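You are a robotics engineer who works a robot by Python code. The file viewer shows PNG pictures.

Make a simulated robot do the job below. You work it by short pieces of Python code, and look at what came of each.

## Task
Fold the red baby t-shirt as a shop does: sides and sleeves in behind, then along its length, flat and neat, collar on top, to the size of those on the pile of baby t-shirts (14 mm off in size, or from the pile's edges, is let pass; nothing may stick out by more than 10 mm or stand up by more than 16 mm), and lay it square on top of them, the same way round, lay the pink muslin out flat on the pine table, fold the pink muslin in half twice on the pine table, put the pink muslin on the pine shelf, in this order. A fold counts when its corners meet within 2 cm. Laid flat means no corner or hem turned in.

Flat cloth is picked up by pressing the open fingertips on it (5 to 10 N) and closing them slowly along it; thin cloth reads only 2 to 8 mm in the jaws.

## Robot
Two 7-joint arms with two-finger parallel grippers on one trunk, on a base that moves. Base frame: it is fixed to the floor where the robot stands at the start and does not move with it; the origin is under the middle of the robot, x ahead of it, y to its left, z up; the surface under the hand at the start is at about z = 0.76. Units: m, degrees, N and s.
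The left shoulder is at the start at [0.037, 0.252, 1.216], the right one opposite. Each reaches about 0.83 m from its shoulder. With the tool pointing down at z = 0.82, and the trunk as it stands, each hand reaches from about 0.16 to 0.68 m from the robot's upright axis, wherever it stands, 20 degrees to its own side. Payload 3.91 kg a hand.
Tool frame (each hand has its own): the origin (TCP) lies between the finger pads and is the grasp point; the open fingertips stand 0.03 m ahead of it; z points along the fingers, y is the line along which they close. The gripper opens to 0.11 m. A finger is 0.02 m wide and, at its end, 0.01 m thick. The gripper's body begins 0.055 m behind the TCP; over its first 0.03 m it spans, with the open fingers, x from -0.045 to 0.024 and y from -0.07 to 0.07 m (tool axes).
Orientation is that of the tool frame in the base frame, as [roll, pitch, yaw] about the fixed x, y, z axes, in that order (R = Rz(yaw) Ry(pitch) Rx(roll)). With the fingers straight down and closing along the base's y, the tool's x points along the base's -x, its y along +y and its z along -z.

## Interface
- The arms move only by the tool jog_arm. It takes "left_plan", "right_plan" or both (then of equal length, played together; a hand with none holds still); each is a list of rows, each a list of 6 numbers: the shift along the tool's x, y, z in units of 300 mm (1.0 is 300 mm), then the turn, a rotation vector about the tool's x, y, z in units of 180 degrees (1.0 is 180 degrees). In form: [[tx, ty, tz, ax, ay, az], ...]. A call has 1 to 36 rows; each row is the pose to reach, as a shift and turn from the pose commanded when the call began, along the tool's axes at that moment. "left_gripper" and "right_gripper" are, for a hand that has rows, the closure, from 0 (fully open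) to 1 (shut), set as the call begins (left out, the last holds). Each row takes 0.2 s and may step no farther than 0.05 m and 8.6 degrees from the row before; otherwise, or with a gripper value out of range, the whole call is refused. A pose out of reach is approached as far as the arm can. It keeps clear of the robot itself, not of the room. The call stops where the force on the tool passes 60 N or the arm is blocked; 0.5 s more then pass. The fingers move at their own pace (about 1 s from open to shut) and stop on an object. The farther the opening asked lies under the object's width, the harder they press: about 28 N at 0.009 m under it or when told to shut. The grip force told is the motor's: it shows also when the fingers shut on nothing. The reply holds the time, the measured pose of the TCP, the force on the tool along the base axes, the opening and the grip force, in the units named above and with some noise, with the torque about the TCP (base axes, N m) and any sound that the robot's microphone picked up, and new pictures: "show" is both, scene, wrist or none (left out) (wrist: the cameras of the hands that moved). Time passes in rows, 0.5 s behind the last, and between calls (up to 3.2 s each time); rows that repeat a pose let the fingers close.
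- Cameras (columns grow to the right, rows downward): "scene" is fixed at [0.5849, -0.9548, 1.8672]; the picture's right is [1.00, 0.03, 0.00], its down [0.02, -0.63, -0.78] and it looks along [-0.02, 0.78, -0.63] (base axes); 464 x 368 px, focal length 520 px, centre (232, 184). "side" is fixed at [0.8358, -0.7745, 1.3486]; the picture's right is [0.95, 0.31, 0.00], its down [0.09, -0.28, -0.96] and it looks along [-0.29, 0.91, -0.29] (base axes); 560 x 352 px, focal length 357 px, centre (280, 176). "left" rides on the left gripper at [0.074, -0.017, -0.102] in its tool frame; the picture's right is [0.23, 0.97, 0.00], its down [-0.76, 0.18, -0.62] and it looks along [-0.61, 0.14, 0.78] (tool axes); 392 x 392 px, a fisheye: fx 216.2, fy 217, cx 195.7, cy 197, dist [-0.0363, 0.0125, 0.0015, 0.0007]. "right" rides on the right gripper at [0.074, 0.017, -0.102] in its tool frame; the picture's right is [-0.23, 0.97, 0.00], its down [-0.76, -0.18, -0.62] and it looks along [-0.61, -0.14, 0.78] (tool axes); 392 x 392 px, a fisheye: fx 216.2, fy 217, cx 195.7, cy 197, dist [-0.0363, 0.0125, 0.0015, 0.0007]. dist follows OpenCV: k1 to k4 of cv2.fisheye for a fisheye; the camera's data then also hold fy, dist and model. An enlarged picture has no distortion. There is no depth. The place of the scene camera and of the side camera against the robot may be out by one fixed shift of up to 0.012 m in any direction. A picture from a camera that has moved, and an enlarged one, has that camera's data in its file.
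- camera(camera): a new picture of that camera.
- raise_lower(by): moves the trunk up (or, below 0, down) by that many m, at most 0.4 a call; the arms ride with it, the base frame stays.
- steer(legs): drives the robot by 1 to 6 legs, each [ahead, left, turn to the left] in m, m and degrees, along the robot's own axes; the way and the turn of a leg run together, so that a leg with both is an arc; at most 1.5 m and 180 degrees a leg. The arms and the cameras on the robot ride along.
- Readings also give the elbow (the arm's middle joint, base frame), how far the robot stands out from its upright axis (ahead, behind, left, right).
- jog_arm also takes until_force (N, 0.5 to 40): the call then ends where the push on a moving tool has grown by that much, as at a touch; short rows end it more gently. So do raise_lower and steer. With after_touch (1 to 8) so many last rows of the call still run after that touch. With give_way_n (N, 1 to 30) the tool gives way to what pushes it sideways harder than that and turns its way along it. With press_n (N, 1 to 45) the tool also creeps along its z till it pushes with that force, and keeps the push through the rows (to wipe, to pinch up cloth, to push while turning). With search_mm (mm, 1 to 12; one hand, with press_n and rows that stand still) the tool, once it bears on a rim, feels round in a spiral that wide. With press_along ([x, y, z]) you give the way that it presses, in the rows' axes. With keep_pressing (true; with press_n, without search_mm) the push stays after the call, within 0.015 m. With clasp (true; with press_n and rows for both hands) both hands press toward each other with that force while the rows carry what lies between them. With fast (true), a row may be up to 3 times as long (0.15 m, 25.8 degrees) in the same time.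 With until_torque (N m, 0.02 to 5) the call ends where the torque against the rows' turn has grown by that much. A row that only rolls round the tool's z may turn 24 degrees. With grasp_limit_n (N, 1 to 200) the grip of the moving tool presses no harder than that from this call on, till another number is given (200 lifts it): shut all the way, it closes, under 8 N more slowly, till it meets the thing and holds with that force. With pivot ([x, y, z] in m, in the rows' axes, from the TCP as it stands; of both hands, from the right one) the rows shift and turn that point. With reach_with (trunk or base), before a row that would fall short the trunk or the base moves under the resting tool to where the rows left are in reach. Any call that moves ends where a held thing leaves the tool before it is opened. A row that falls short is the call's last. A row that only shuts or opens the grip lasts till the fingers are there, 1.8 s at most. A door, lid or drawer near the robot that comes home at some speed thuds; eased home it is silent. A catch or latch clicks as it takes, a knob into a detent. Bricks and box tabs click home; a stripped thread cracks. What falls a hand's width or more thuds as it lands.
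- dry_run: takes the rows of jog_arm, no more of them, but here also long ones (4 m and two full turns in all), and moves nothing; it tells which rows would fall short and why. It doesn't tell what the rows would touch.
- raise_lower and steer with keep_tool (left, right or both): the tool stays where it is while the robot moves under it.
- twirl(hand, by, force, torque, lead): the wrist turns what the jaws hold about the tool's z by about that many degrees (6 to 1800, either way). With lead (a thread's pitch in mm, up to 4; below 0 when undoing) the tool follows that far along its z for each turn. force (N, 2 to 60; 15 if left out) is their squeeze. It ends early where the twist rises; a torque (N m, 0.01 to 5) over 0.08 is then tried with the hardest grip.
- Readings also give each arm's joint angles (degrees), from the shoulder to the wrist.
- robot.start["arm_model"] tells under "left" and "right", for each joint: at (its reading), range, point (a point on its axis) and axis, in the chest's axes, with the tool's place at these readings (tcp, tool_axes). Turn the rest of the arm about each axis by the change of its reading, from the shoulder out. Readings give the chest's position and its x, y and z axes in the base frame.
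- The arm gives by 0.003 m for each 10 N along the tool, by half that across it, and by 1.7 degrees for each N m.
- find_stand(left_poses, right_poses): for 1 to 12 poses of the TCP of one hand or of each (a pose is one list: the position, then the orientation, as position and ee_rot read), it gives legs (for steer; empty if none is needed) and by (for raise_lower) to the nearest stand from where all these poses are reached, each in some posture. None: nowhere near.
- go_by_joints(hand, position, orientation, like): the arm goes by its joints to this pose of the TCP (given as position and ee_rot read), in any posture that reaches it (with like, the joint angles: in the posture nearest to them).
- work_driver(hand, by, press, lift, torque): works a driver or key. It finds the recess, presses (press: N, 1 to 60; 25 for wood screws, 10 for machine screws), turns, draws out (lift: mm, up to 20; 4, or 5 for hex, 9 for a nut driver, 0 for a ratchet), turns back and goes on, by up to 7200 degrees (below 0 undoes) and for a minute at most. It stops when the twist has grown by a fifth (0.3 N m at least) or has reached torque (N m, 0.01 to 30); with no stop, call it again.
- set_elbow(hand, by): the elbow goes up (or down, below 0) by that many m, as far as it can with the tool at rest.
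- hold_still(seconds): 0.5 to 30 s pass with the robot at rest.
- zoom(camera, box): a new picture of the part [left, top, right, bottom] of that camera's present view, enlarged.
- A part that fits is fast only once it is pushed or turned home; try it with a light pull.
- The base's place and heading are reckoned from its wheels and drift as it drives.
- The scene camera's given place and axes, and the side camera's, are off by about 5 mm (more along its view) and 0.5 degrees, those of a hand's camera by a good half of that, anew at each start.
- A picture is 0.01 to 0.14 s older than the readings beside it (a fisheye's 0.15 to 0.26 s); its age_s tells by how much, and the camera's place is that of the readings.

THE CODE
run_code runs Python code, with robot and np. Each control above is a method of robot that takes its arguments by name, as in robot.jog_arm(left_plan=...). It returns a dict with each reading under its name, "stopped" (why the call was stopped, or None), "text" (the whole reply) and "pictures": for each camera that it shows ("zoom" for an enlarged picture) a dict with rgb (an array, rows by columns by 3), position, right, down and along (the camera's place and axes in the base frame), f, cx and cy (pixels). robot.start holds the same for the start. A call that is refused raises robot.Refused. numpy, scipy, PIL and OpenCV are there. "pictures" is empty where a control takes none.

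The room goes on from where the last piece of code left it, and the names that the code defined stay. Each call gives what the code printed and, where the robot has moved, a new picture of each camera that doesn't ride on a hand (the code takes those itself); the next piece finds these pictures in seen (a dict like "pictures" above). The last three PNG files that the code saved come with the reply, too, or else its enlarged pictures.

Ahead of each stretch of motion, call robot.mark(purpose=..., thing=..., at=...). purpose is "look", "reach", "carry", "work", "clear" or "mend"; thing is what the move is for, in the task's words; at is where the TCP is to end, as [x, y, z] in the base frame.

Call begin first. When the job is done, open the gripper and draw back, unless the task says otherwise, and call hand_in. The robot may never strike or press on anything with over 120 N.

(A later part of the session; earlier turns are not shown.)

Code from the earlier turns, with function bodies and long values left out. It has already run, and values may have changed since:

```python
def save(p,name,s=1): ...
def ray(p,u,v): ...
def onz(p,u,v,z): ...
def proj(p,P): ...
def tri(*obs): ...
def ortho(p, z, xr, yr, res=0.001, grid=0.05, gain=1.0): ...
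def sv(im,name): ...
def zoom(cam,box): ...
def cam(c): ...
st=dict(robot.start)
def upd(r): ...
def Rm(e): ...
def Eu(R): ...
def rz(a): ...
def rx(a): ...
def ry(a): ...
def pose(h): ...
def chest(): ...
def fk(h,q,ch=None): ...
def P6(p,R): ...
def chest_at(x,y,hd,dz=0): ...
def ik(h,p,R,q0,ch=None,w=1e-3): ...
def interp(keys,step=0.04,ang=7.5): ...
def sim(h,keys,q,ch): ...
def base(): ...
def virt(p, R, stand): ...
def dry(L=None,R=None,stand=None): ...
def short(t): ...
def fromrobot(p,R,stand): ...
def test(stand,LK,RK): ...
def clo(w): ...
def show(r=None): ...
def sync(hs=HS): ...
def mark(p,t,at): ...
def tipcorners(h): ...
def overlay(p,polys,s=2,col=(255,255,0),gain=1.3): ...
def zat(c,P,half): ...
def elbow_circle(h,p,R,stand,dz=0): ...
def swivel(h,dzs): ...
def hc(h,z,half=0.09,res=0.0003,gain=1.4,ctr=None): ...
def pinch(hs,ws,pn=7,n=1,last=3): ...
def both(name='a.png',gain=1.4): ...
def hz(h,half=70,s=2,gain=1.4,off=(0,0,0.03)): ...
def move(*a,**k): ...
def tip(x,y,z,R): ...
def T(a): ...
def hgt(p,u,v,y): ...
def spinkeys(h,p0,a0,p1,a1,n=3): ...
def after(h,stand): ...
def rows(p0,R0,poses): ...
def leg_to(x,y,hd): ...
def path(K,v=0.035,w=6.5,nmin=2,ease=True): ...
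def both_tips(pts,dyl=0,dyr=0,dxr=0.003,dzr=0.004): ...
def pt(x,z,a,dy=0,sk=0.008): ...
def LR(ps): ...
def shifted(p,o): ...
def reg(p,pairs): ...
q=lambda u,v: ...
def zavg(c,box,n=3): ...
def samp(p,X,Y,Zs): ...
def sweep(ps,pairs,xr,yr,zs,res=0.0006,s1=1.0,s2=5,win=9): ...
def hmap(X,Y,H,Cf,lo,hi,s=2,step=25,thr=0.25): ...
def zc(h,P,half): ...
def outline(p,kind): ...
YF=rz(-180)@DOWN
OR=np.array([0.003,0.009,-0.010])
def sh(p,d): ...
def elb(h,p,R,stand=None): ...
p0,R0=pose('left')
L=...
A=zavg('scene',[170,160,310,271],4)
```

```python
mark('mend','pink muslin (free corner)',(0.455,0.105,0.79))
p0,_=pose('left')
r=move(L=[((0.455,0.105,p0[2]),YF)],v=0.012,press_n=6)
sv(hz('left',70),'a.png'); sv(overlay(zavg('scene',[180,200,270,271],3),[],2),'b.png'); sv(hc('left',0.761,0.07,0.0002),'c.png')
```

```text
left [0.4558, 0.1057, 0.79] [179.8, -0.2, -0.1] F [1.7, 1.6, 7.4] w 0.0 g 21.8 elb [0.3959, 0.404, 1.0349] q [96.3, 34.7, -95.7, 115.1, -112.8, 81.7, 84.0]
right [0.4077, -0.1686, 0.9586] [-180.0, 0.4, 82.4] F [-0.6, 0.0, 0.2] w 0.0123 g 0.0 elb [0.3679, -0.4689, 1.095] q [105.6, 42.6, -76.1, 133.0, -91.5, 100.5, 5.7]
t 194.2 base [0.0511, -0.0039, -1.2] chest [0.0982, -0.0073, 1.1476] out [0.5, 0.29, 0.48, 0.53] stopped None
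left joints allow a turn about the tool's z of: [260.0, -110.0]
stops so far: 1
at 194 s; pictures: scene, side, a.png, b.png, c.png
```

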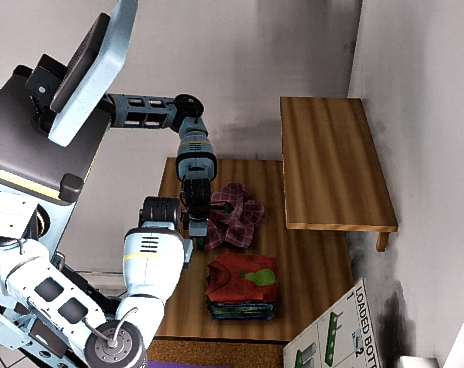

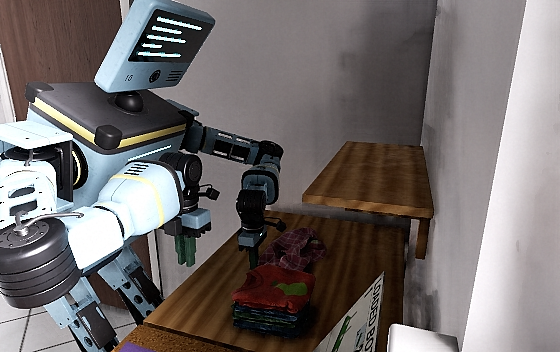

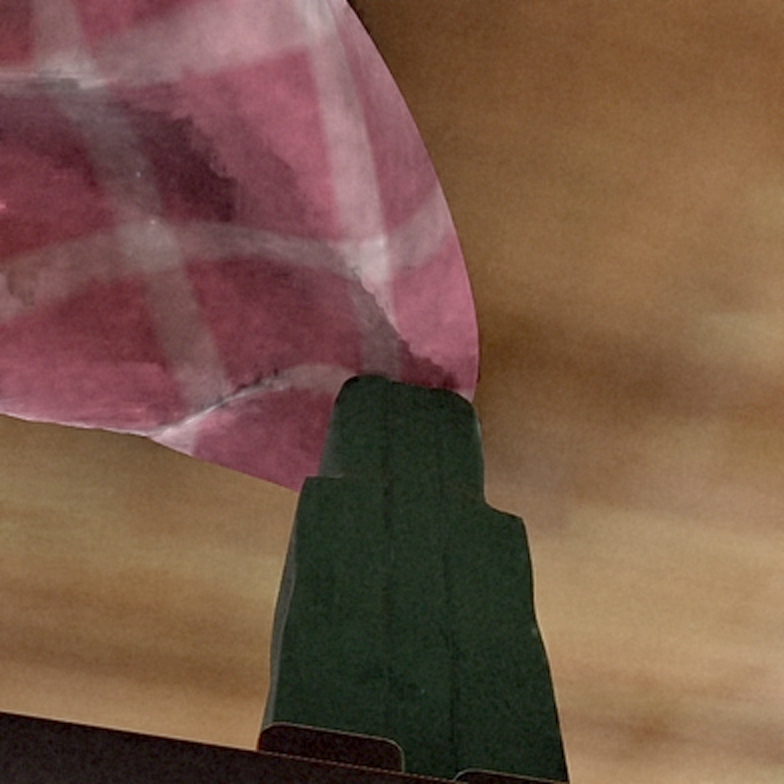

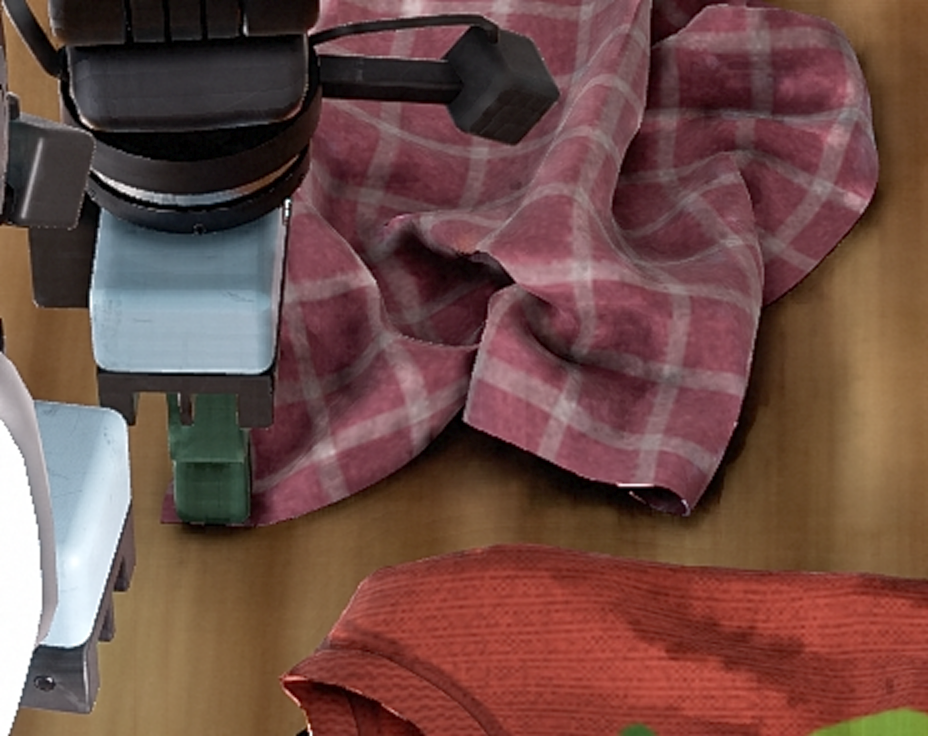

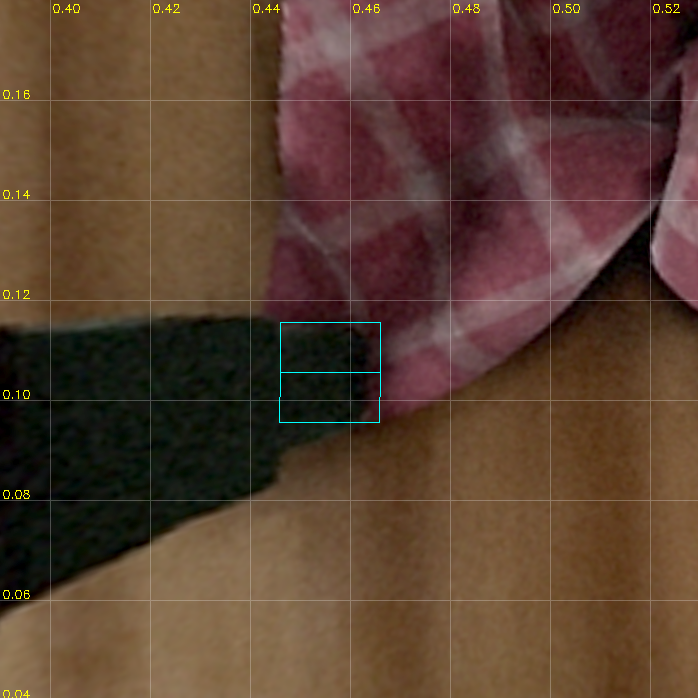

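```python
mark('mend','pink muslin (free corner)',(0.456,0.122,0.79))
r=move(L=[((0.456,0.106,0.805),YF)],v=0.015,quiet=True)
r=move(L=[((0.456,0.116,0.808),YF),((0.456,0.122,0.799),YF)],gl=0.032,v=0.008,quiet=True)
r=move(L=[((0.456,0.122,0.792),YF)],v=0.006,hold=4,press_n=7,ease=False)
i1=hz('left',50)
pinch(['left'],[0.016,0.0],last=1)
sv(np.hstack([i1,hz('left',50)]),'a.png'); sv(overlay(zavg('scene',[180,210,250,265],3),[],2),'b.png')
```

```text
left [0.4551, 0.1217, 0.7896] [-179.6, -0.2, 0.3] F [-0.4, 1.1, 6.1] w 0.0322 g 0.2 elb [0.389, 0.4169, 1.0362] q [95.9, 37.2, -95.3, 116.2, -113.1, 82.1, 83.0]
right [0.4077, -0.1686, 0.9584] [-179.9, 0.4, 82.4] F [-0.5, 0.0, 0.1] w 0.0123 g 0.0 elb [0.3679, -0.4689, 1.095] q [105.6, 42.7, -76.1, 133.0, -91.5, 100.5, 5.7]
t 197.9 base [0.0511, -0.0039, -1.2] chest [0.0983, -0.0073, 1.1475] out [0.5, 0.29, 0.5, 0.53] stopped None
left joints allow a turn about the tool's z of: [260.0, -110.0]
stops so far: 1
0.016 [(0.7897, [-0.4, 1.6, 6.0], 0.0157, 1.1)] 198.8 None
0.0 [(0.7898, [-0.1, 0.3, 7.5], 0.0021, 27.8)] 201.2 None
at 201 s; pictures: scene, side, a.png, b.png
```

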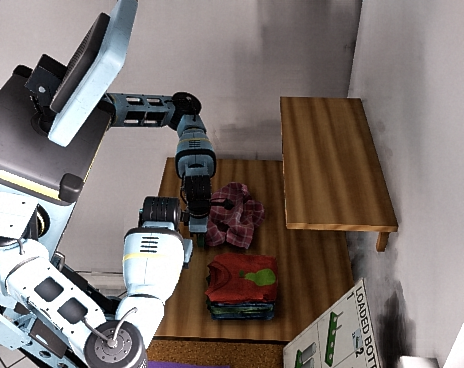

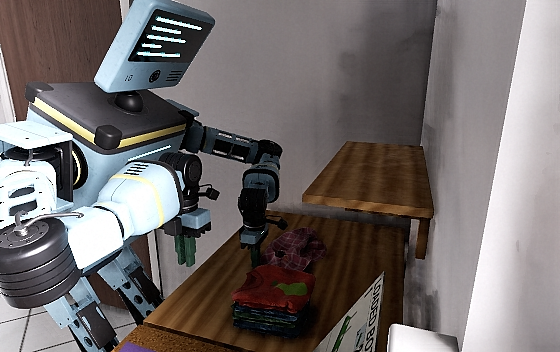

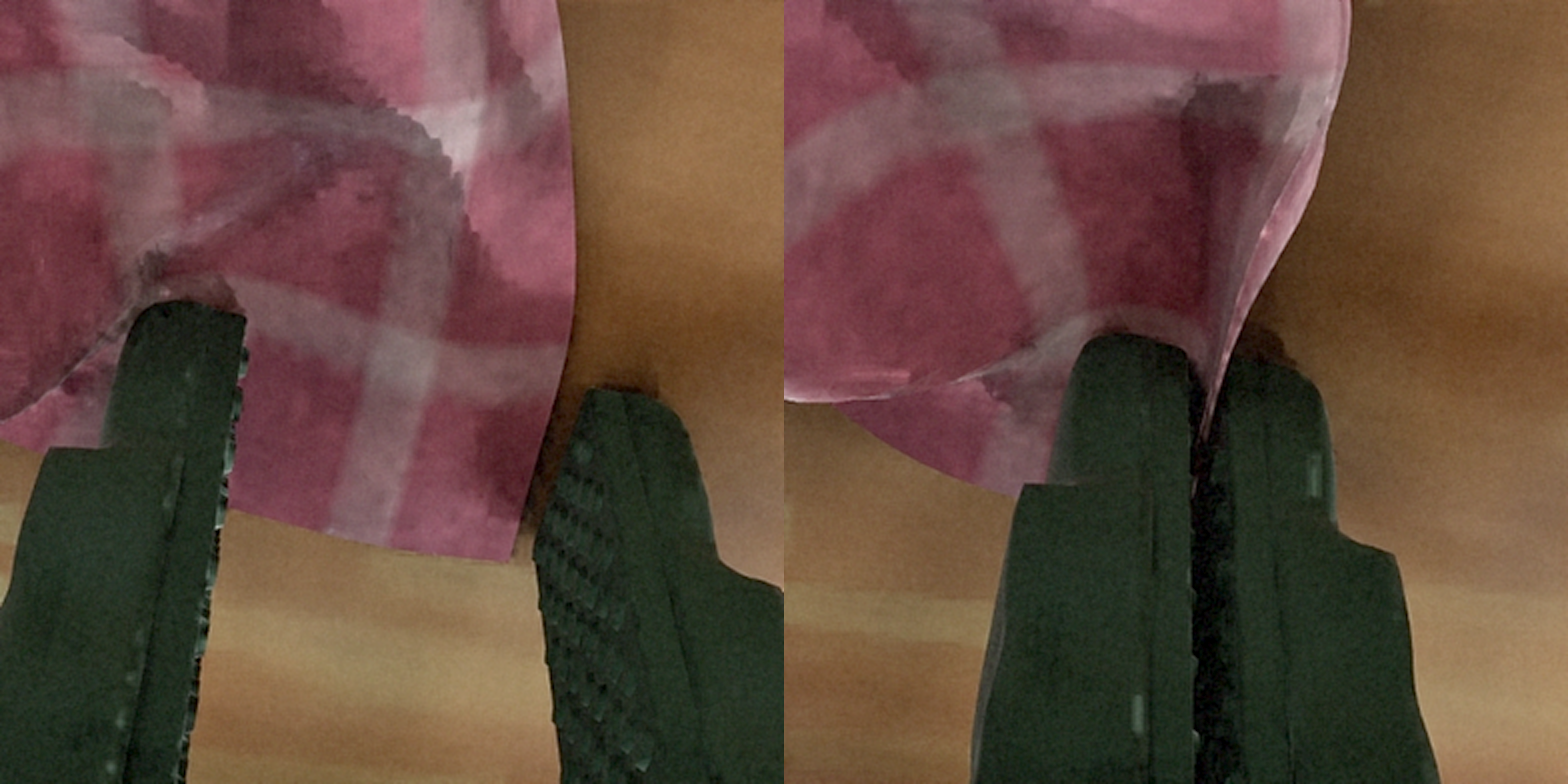

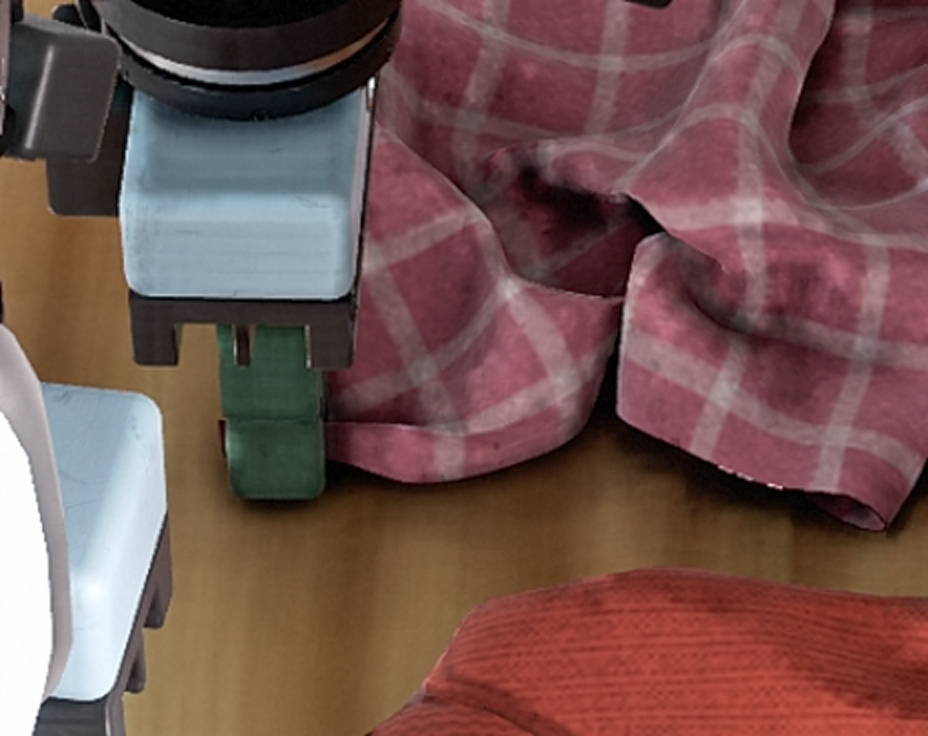

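```python
L=[((0.462,0.13,0.84),YF),((0.505,0.18,1.0),ry(-12)@YF),((0.53,0.205,1.15),ry(-28)@YF),((0.535,0.21,1.265),ry(-40)@YF)]
print([elb('left',p,R) for p,R in L])
mark('carry','pink muslin',L[-1][0])
r=move(L=L,v=0.035)
A=zavg('scene',[150,70,350,229],4); B=zavg('side',[160,85,440,261],4)
sv(overlay(A,[],2.4),'a.png'); sv(overlay(B,[],2.2),'b.png')
```

```text
[(0.376, 0.429), (0.354, 0.471), (0.369, 0.484), (0.4, 0.476)]
left [0.5348, 0.2118, 1.2622] [179.9, -40.1, 0.1] F [-1.0, 0.0, -0.9] w 0.0021 g 27.4 elb [0.336, 0.4712, 1.2569] q [144.4, 48.5, -70.9, 114.2, -94.0, 102.8, 64.9]
right [0.408, -0.1687, 0.9585] [-179.9, 0.4, 82.4] F [-0.5, -0.2, 0.1] w 0.0123 g 0.1 elb [0.3692, -0.4692, 1.094] q [105.9, 42.6, -75.9, 133.1, -91.2, 100.7, 5.8]
t 205.1 base [0.0511, -0.0039, -1.2] chest [0.099, -0.007, 1.1455] out [0.5, 0.29, 0.56, 0.53] stopped None
left joints allow a turn about the tool's z of: [230.0, -100.0]
stops so far: 1
at 207 s; pictures: scene, side, a.png, b.png
```

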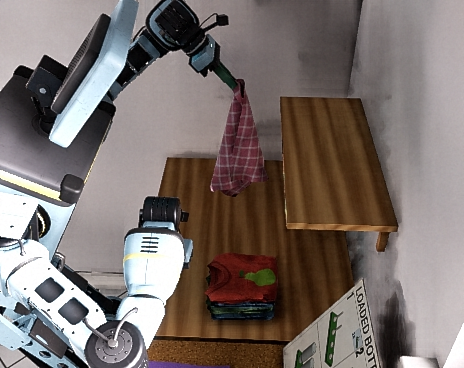

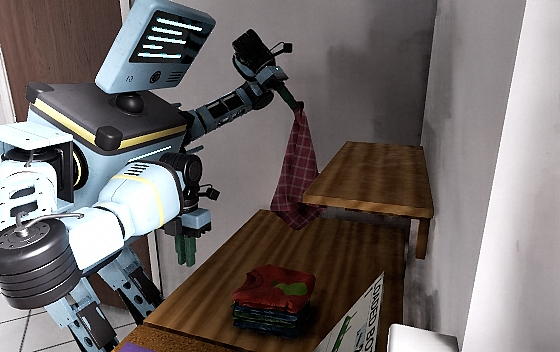

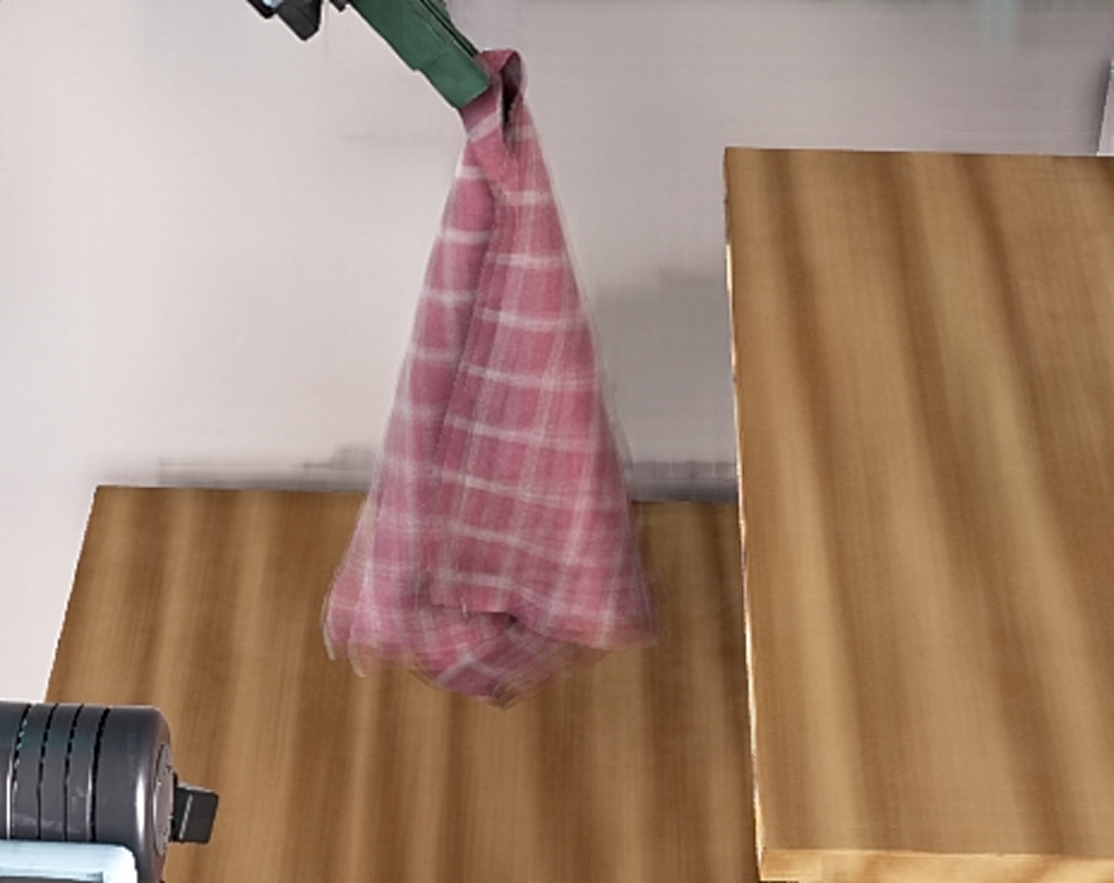

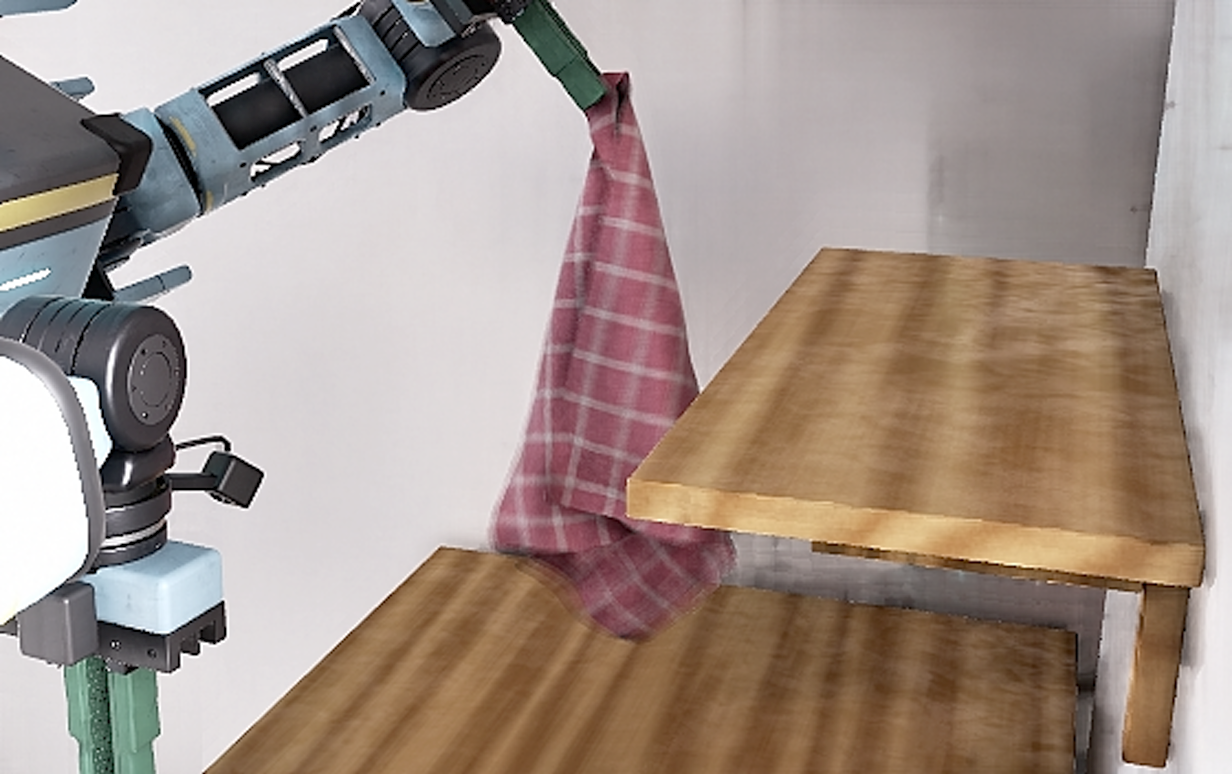

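```python
A=zoom('scene',[190,130,290,209]); B=zoom('side',[245,160,365,235])
A0=zoom('scene',[150,70,350,229])
sv(overlay(A,[],2.4,gain=1.4),'a.png'); sv(overlay(B,[],2.2,gain=1.4),'b.png')
pl=zc('left',(0.56,0.21,1.0),60); sv(overlay(pl,[],2.2,gain=1.5),'c.png')
```

```text
at 209 s; pictures: a.png, b.png, c.png
```

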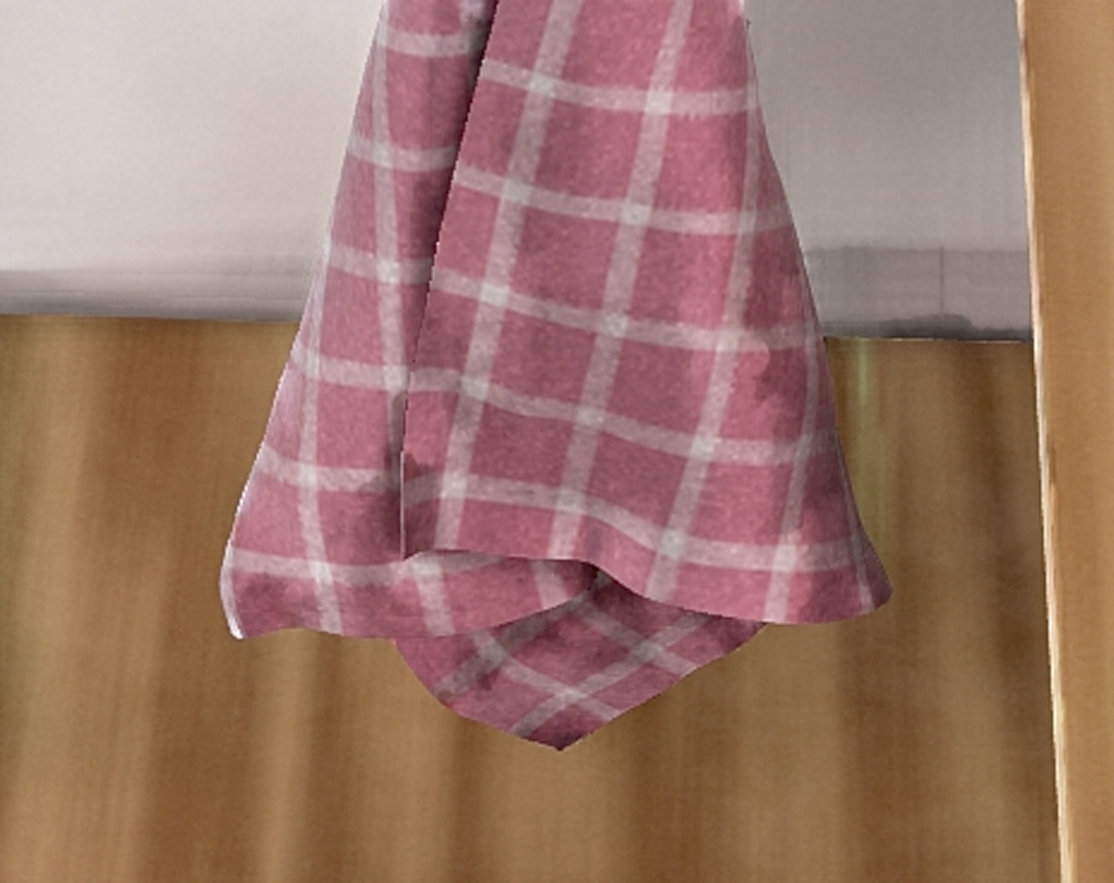

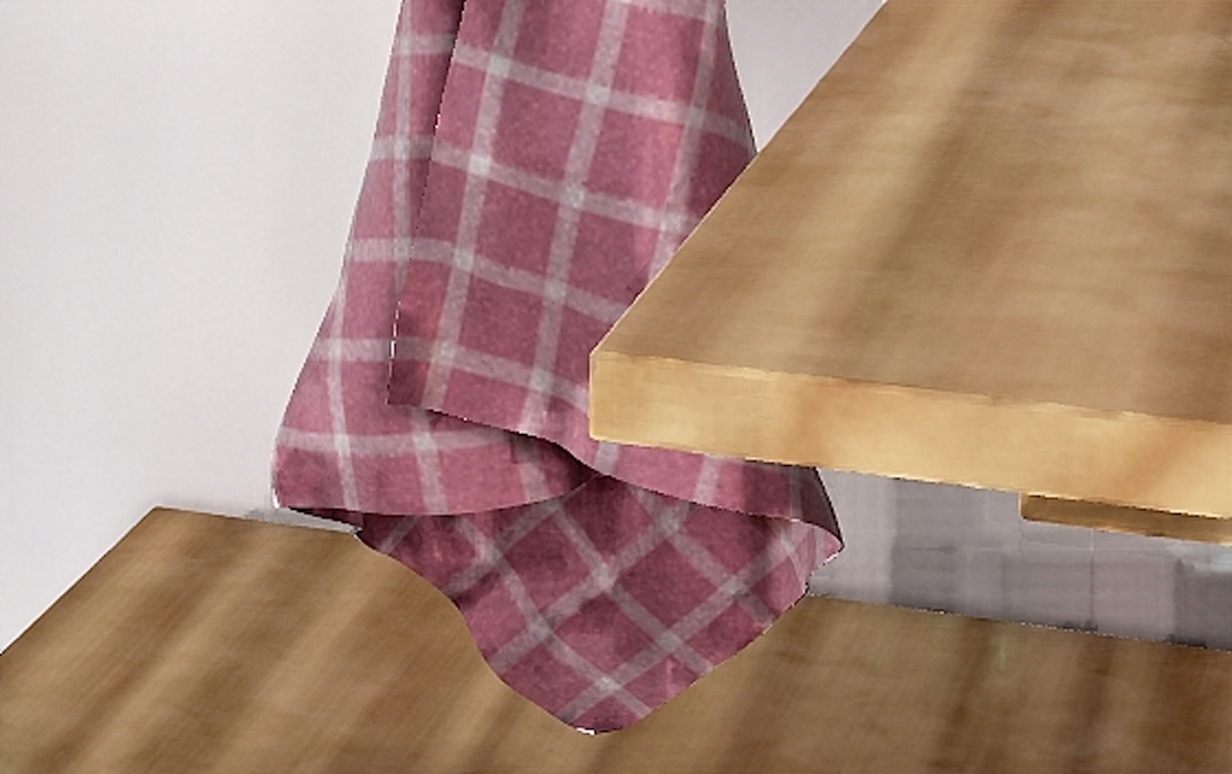

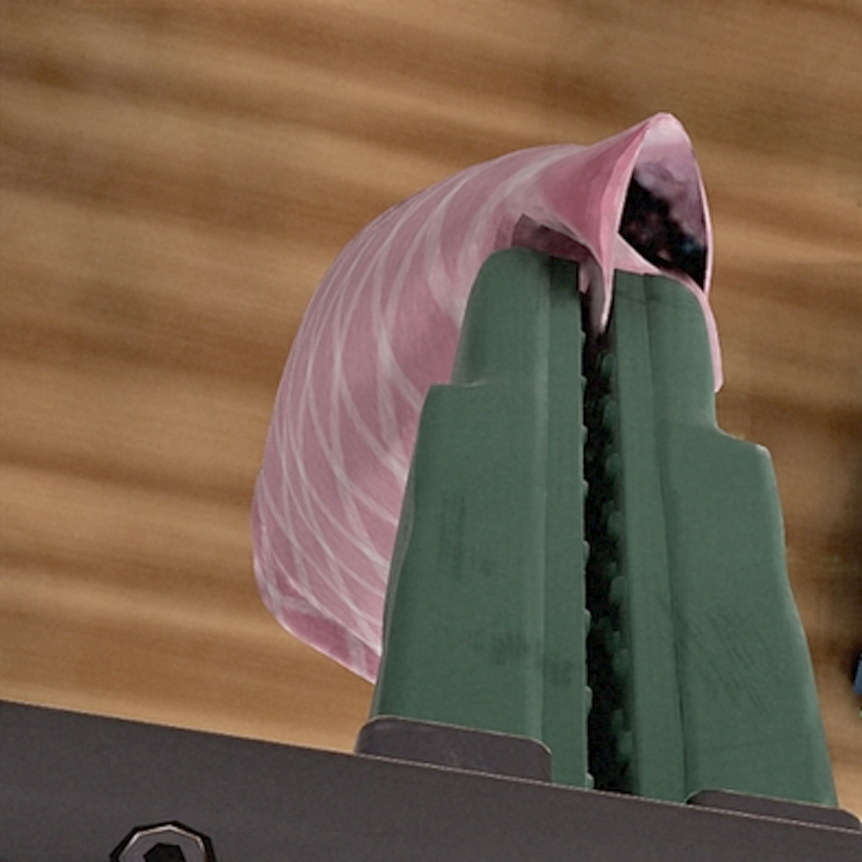

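```python
pts=dict(c2=((405,558),(388,403)),x11=((455,488),(441,350)),x12=((570,500),(540,385)),x21=((472,385),(461,260)),x22=((591,415),(553,293)),x31=((494,293),(478,163)),x41=((517,190),(498,63)),
 in1=((320,572),(342,440)),in2=((428,568),(425,440)),in3=((397,378),(410,248)),inL=((232,630),(277,503)),low=((562,750),(595,733)),x3=((568,695),(610,685)),right=((891,597),(843,545)))
for nm,(a_,b_) in pts.items():
    X,e=tri((A,a_[0]/2.4,a_[1]/2.4),(B,b_[0]/2.2,b_[1]/2.2)); print(nm,X.round(4),np.round(e,4))
print(tip(*pose('left')[0],-pose('left')[1])[0])
```

```text
c2 [0.5356 0.1743 0.969 ] [0.0011 0.0011]
x11 [0.5479 0.1857 0.9827] [0.0013 0.0013]
x12 [0.5761 0.1943 0.9724] [0.0007 0.0007]
x21 [0.5516 0.1942 1.0082] [0.001 0.001]
x22 [0.581  0.1893 1.003 ] [0.0006 0.0006]
x31 [0.5573 0.1906 1.0392] [0.0012 0.0012]
x41 [0.5627 0.1914 1.0692] [0.0012 0.0012]
in1 [0.5133 0.1978 0.9457] [0.0017 0.0017]
in2 [0.5408 0.1936 0.9508] [0.0014 0.0014]
in3 [0.5338 0.1979 1.0082] [0.0022 0.0022]
inL [0.4895 0.2064 0.9189] [0.0016 0.0016]
low [0.5748 0.2724 0.824 ] [0.0015 0.0015]
x3 [0.5766 0.2816 0.8368] [0.0021 0.0021]
right [0.6608 0.2231 0.9208] [0.0019 0.0019]
[0.55412374 0.21178137 1.23925239]
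at 209 s; pictures: none, as the robot has not moved
```

```python
A=zavg('scene',[212,160,262,200],4); B=zavg('side',[268,183,328,221],4)
sv(overlay(A,[],2.4,gain=1.4),'a.png'); sv(overlay(B,[],2.2,gain=1.4),'b.png')
def HZ(yaw,pitch): return rz(yaw)@ry(-pitch)@YF
Rg=HZ(35,85); c2=np.array([0.5356,0.1743,0.969])-OR
pre=c2+np.array([0,0,0.008])-0.075*Rg[:,2]
R=[((0.43,-0.06,0.975),HZ(62,38)),((0.45,0.06,0.99),HZ(42,75)),(pre,Rg),(c2-0.01*Rg[:,2],Rg)]
print(pre,short(dry(R=R)))
q=np.array(st['right_joint angles'])
for p,r_ in R:
    q,e,pts=ik('right',np.array(p),r_,q); print(q.round(0),round(e,4),pts[3].round(3))
```

```text
[0.47139738 0.12244546 0.99353668] right: row 2, 3, 4 (row 2: joint 5 at its end (1 is at the shoulder); short by 0.037 m and 12.0 degrees; another posture of the arm reaches the last pose)
[  91.   40.  -66.  139. -117.   76.   30.] 0.0 [ 0.359 -0.456  1.029]
[  17.  -22.  -31.  135. -163.   66.  -34.] 0.0034 [ 0.086 -0.12   0.834]
[  16.  -22.  -37.  121. -163.   38.  -37.] 0.005 [ 0.084 -0.117  0.835]
[  29.  -22.  -36.  107. -163.   33.  -30.] 0.0048 [ 0.153 -0.119  0.836]
at 209 s; pictures: scene, side, a.png, b.png
```

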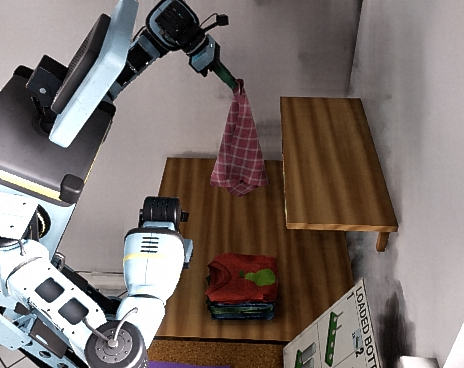

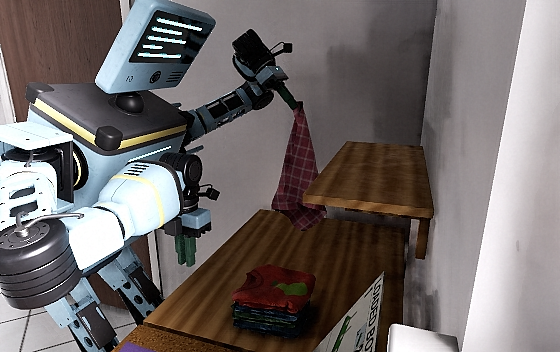

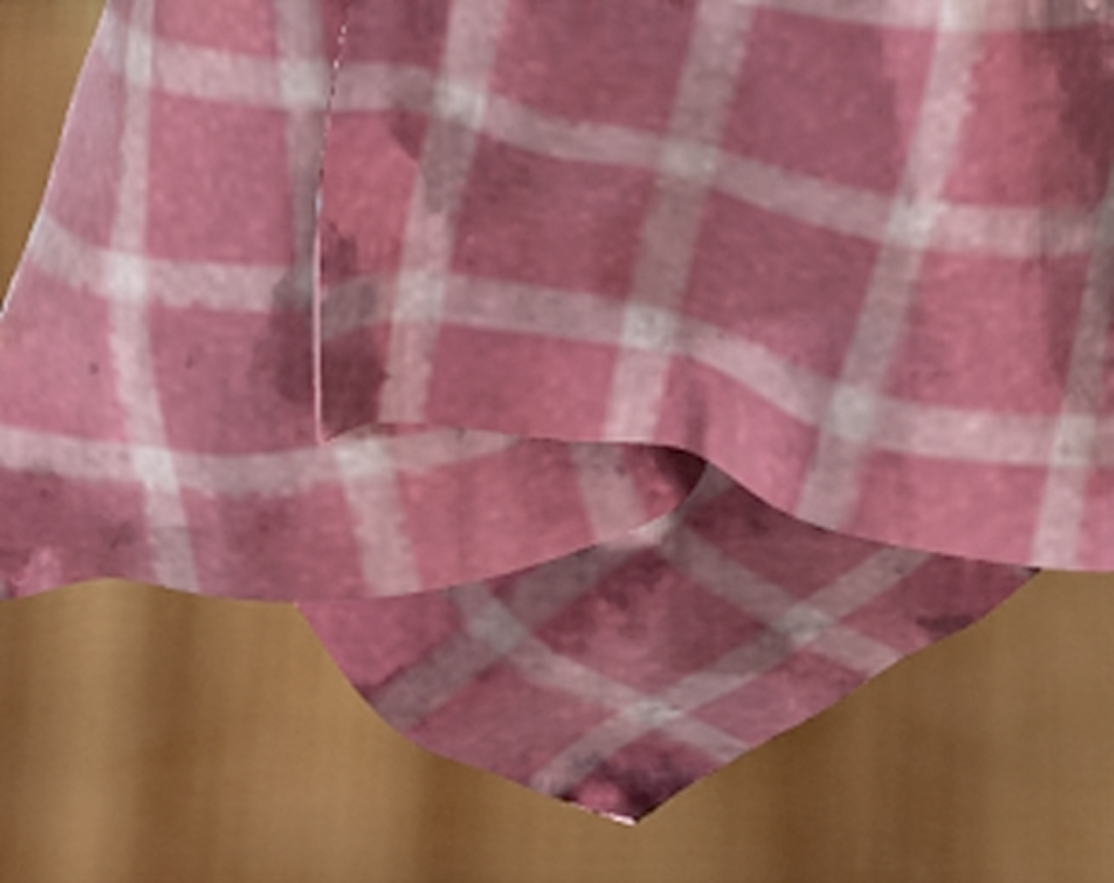

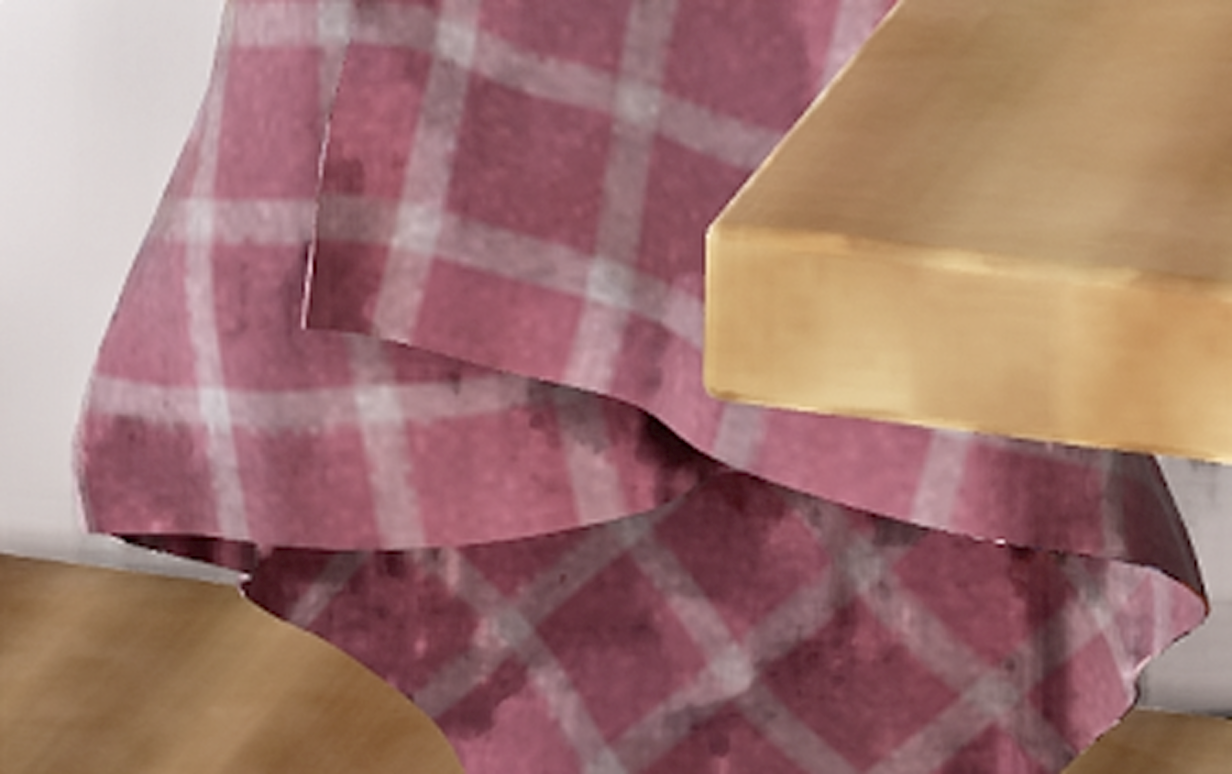

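```python
pts=dict(c2=((320,441),(305,328)),e1=((320,318),(316,215)),e2=((332,85),(349,28)),h1=((400,423),(394,342)),h2=((634,442),(587,392)),x11=((420,297),(415,232)),x12=((648,330),(610,283)),x21=((457,103),(455,42)),
 in1=((155,463),(212,408)),in2=((362,460),(378,407)),in3=((303,82),(335,20)),in4=((125,278),(200,222)))
PT={}
for nm,(a_,b_) in pts.items():
    X,e=tri((A,a_[0]/2.4,a_[1]/2.4),(B,b_[0]/2.2,b_[1]/2.2)); PT[nm]=X; print(nm,X.round(4),np.round(e,4))
c2=PT['c2']-OR
for yaw,pit in ((35,65),(45,70),(45,62),(55,75),(50,80),(60,85)):
    Rg=HZ(yaw,pit); pre=c2+np.array([0,0,0.008])-0.075*Rg[:,2]
    R=[((0.44,-0.05,0.985),HZ((82+yaw)/2,pit/2)),(pre,Rg),(c2-0.01*Rg[:,2],Rg)]
    print(yaw,pit,short(dry(R=R)))
```

```text
c2 [0.5353 0.1745 0.9687] [0.0011 0.0011]
e1 [0.5353 0.1795 0.9845] [0.0012 0.0012]
e2 [0.5359 0.1951 1.0088] [0.0006 0.0006]
h1 [0.5453 0.1854 0.9635] [0.0015 0.0015]
h2 [0.5746 0.1882 0.9584] [0.0009 0.0009]
x11 [0.5474 0.1904 0.9796] [0.001 0.001]
x12 [0.5765 0.1916 0.9742] [0.0014 0.0014]
x21 [0.5522 0.1929 1.0086] [0.0013 0.0013]
in1 [0.5127 0.2002 0.9439] [0.0009 0.0009]
in2 [0.5399 0.196  0.9487] [0.0013 0.0013]
in3 [0.5328 0.1962 1.009 ] [0.0013 0.0013]
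in4 [0.5096 0.2029 0.9723] [0.0013 0.0013]
35 65 every row is in reach
45 70 right: row 2, 3 (row 2: joint 5 at its end (1 is at the shoulder); short by 0.012 m and 3.0 degrees; another posture of the arm reaches the last pose)
45 62 every row is in reach
55 75 every row is in reach
50 80 right: row 2, 3 (row 2: joint 5 at its end (1 is at the shoulder); short by 0.034 m and 8.0 degrees; another posture of the arm reaches the last pose)
60 85 every row is in reach
at 209 s; pictures: scene, side
```

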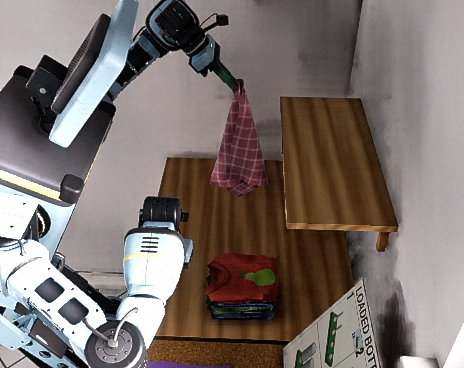

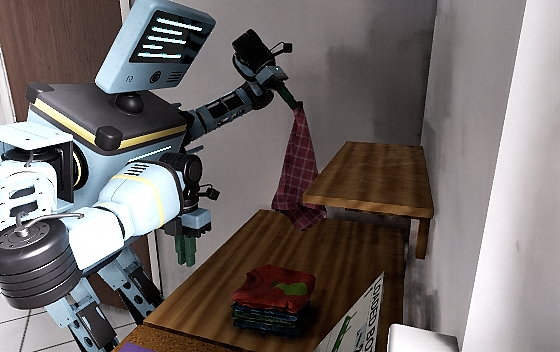

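```python
Rg=HZ(45,62); u=np.array([0.7071,0.7071,0]); nn=np.array([-0.7071,0.7071,0])
tipF=np.array([0.5353,0.176,0.967])+0.018*u-OR      # final fingertip centre (told)
preT=tipF-0.045*Rg[:,2]
R=[((0.43,-0.06,0.99),HZ(66,28)),tip(*(tipF-0.09*Rg[:,2]+np.array([0.008,-0.012,-0.01])),HZ(48,56)),tip(*preT,Rg)]
mark('reach','pink muslin (second corner)',tip(*tipF,Rg)[0])
r=move(R=R,v=0.03,gr=0.017)
A=zavg('scene',[190,145,270,208],3); B=zavg('side',[248,170,338,227],3)
sv(overlay(A,[],2.2,gain=1.4),'a.png'); sv(overlay(B,[],2,gain=1.4),'b.png'); sv(hz('right',60,2.4),'c.png')
```

```text
left [0.5348, 0.2118, 1.2621] [179.9, -40.1, 0.1] F [-0.6, 0.5, -0.9] w 0.0021 g 28.1 elb [0.336, 0.4709, 1.258] q [144.2, 48.6, -71.0, 114.4, -94.1, 102.6, 64.9]
right [0.4984, 0.1332, 1.012] [180.0, -62.0, 45.2] F [-0.3, 0.3, 0.4] w 0.0171 g 0.0 elb [0.4199, -0.278, 1.01] q [93.1, 7.1, -76.9, 117.2, -158.7, 73.1, 57.0]
t 212.1 base [0.0511, -0.0039, -1.2] chest [0.0988, -0.0071, 1.1465] out [0.5, 0.29, 0.56, 0.34] stopped None
right joints allow a turn about the tool's z of: [130.0, -310.0]
stops so far: 1
at 212 s; pictures: scene, side, a.png, b.png, c.png
```

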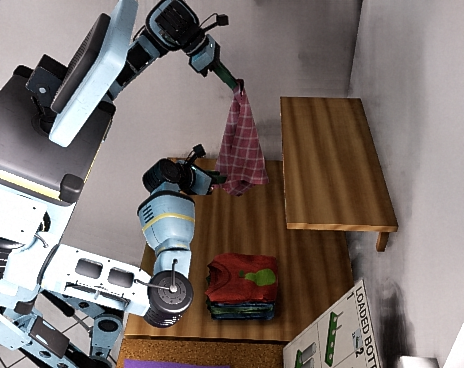

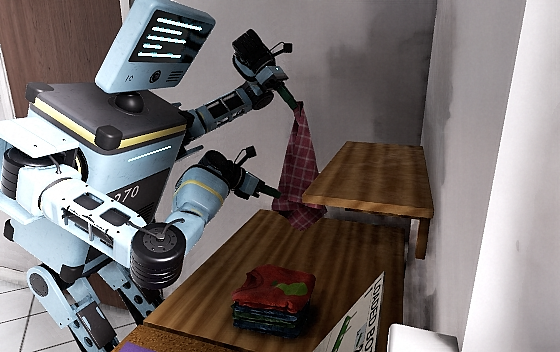

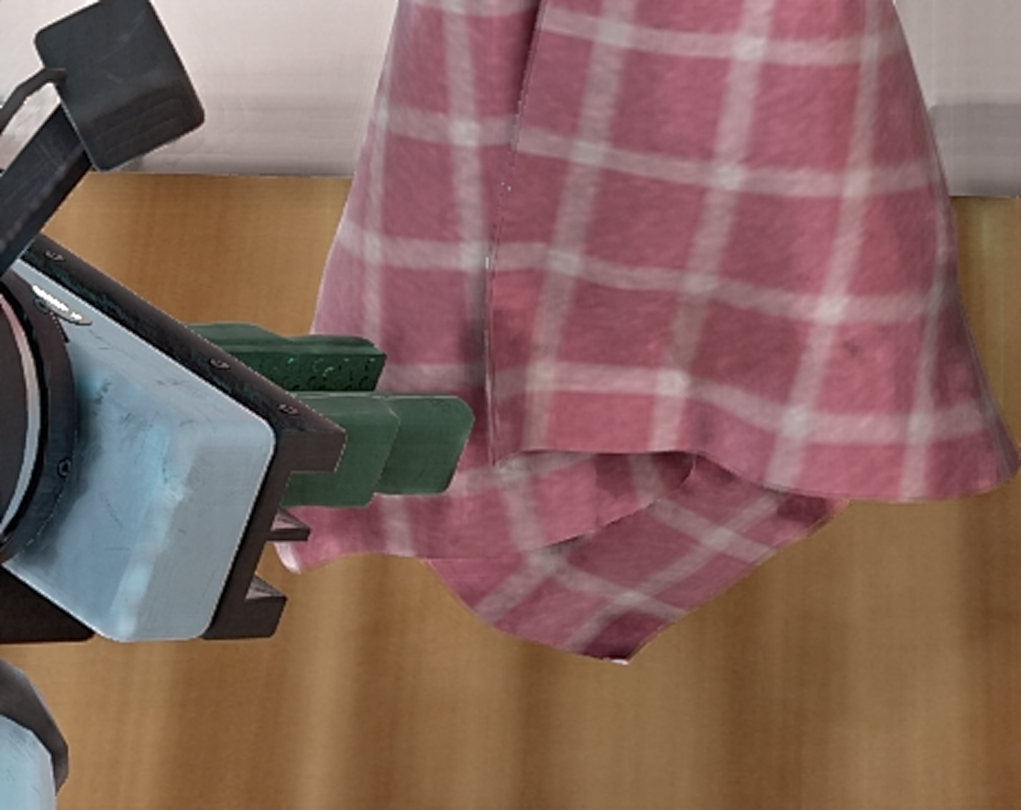

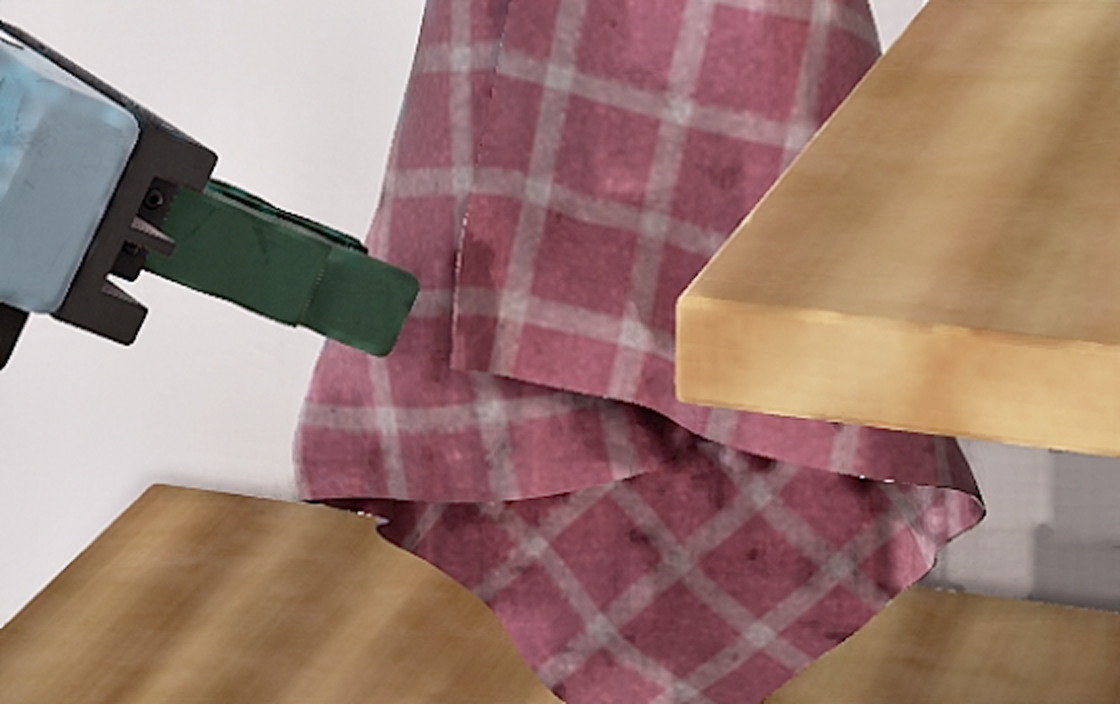

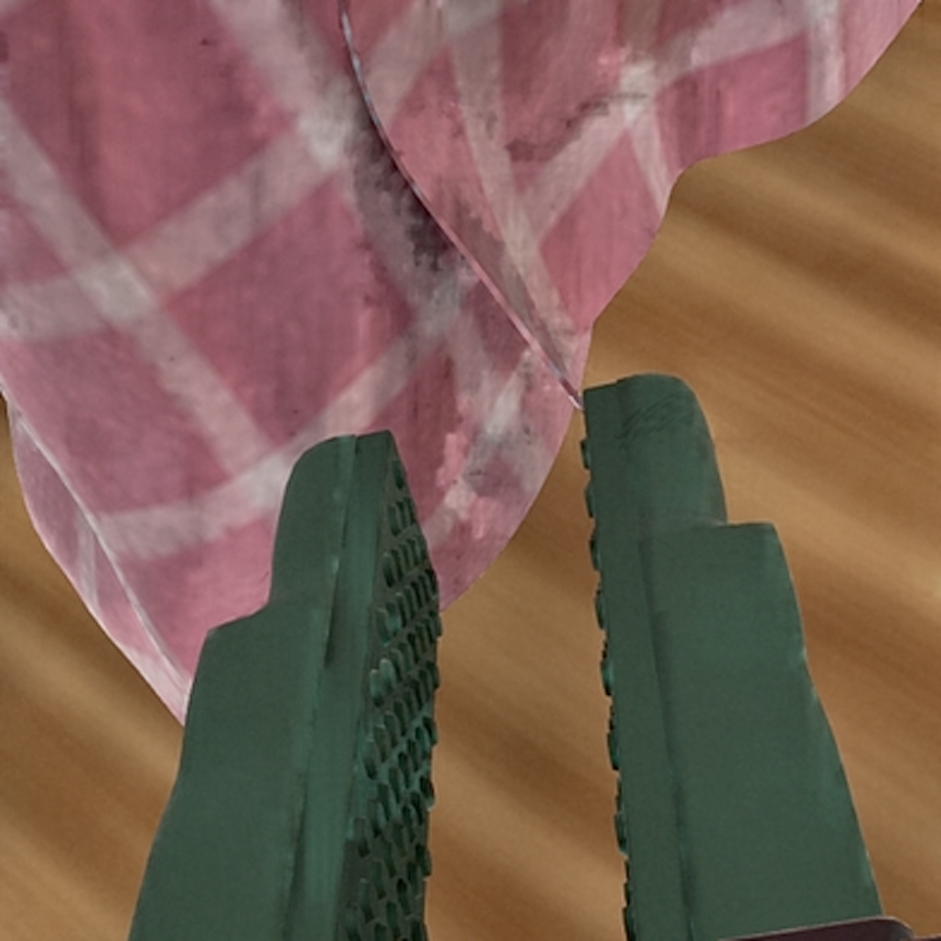

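```python
P,Rr=pose('right')
# finger outer tip corners in both fixed cameras
Xa,e=tri((A,470/2.2,403/2.2),(B,418/2,278/2)); Xb,e2=tri((A,449/2.2,495/2.2),(B,388/2,358/2))
Ta=P+Rr@np.array([0.01,0.0185,0.03]); Tb=P+Rr@np.array([-0.01,0.0185,0.03])
print(Xa-Ta,Xb-Tb,e,e2)
off=(Xa-Ta+Xb-Tb)/2
c,e=tri((A,494/2.2,464/2.2),(B,451/2,370/2)); print('c2',c,e,'tool',Rr.T@(c-off-P))
H=zc('right',P+Rr@np.array([0,0,0.05]),40); sv(overlay(H,[],2.4,gain=1.4),'c.png')
for nm in PT: print(nm,(Rr.T@(PT[nm]-off-P)).round(4),(proj(H,PT[nm]-off)*2.4).round(0))
print('tips',[(proj(H,P+Rr@np.array([0.01,y,0.03]))*2.4).round(0) for y in (-0.0085,0.0085)])
```

```text
[ 0.0042198   0.0130083  -0.01025569] [ 0.00668407  0.00943964 -0.00953335] [0.0009755604528828572, 0.0009755604528830322] [0.0010432656508420786, 0.0010432656508420207]
c2 [0.54204725 0.16855878 0.96916848] [0.0007132478069239729, 0.0007132478069237083] tool [-0.00840655  0.01009606  0.05434719]
c2 [-0.009   0.0011  0.0541] [515. 577.]
e1 [ 0.0066 -0.0024  0.0498] [416. 420.]
e2 [ 0.0334 -0.013   0.0486] [143.  70.]
h1 [-0.0067  0.0006  0.0696] [499. 457.]
h2 [-0.0006  0.0193  0.092 ] [702. 223.]
x11 [ 0.0098 -0.0015  0.0664] [422. 279.]
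x12 [0.0152 0.0183 0.0879] [658.  51.]
x21 [0.0379 0.0002 0.0574] [337. -94.]
in1 [-0.0299 -0.033   0.0678] [177. 791.]
in2 [-0.018  -0.0108  0.0798] [399. 550.]
in3 [ 0.0329 -0.0159  0.0472] [98. 97.]
in4 [-0.0049 -0.0371  0.0541] [  5. 632.]
tips [array([298., 530.]), array([569., 473.])]
at 212 s; pictures: c.png
```

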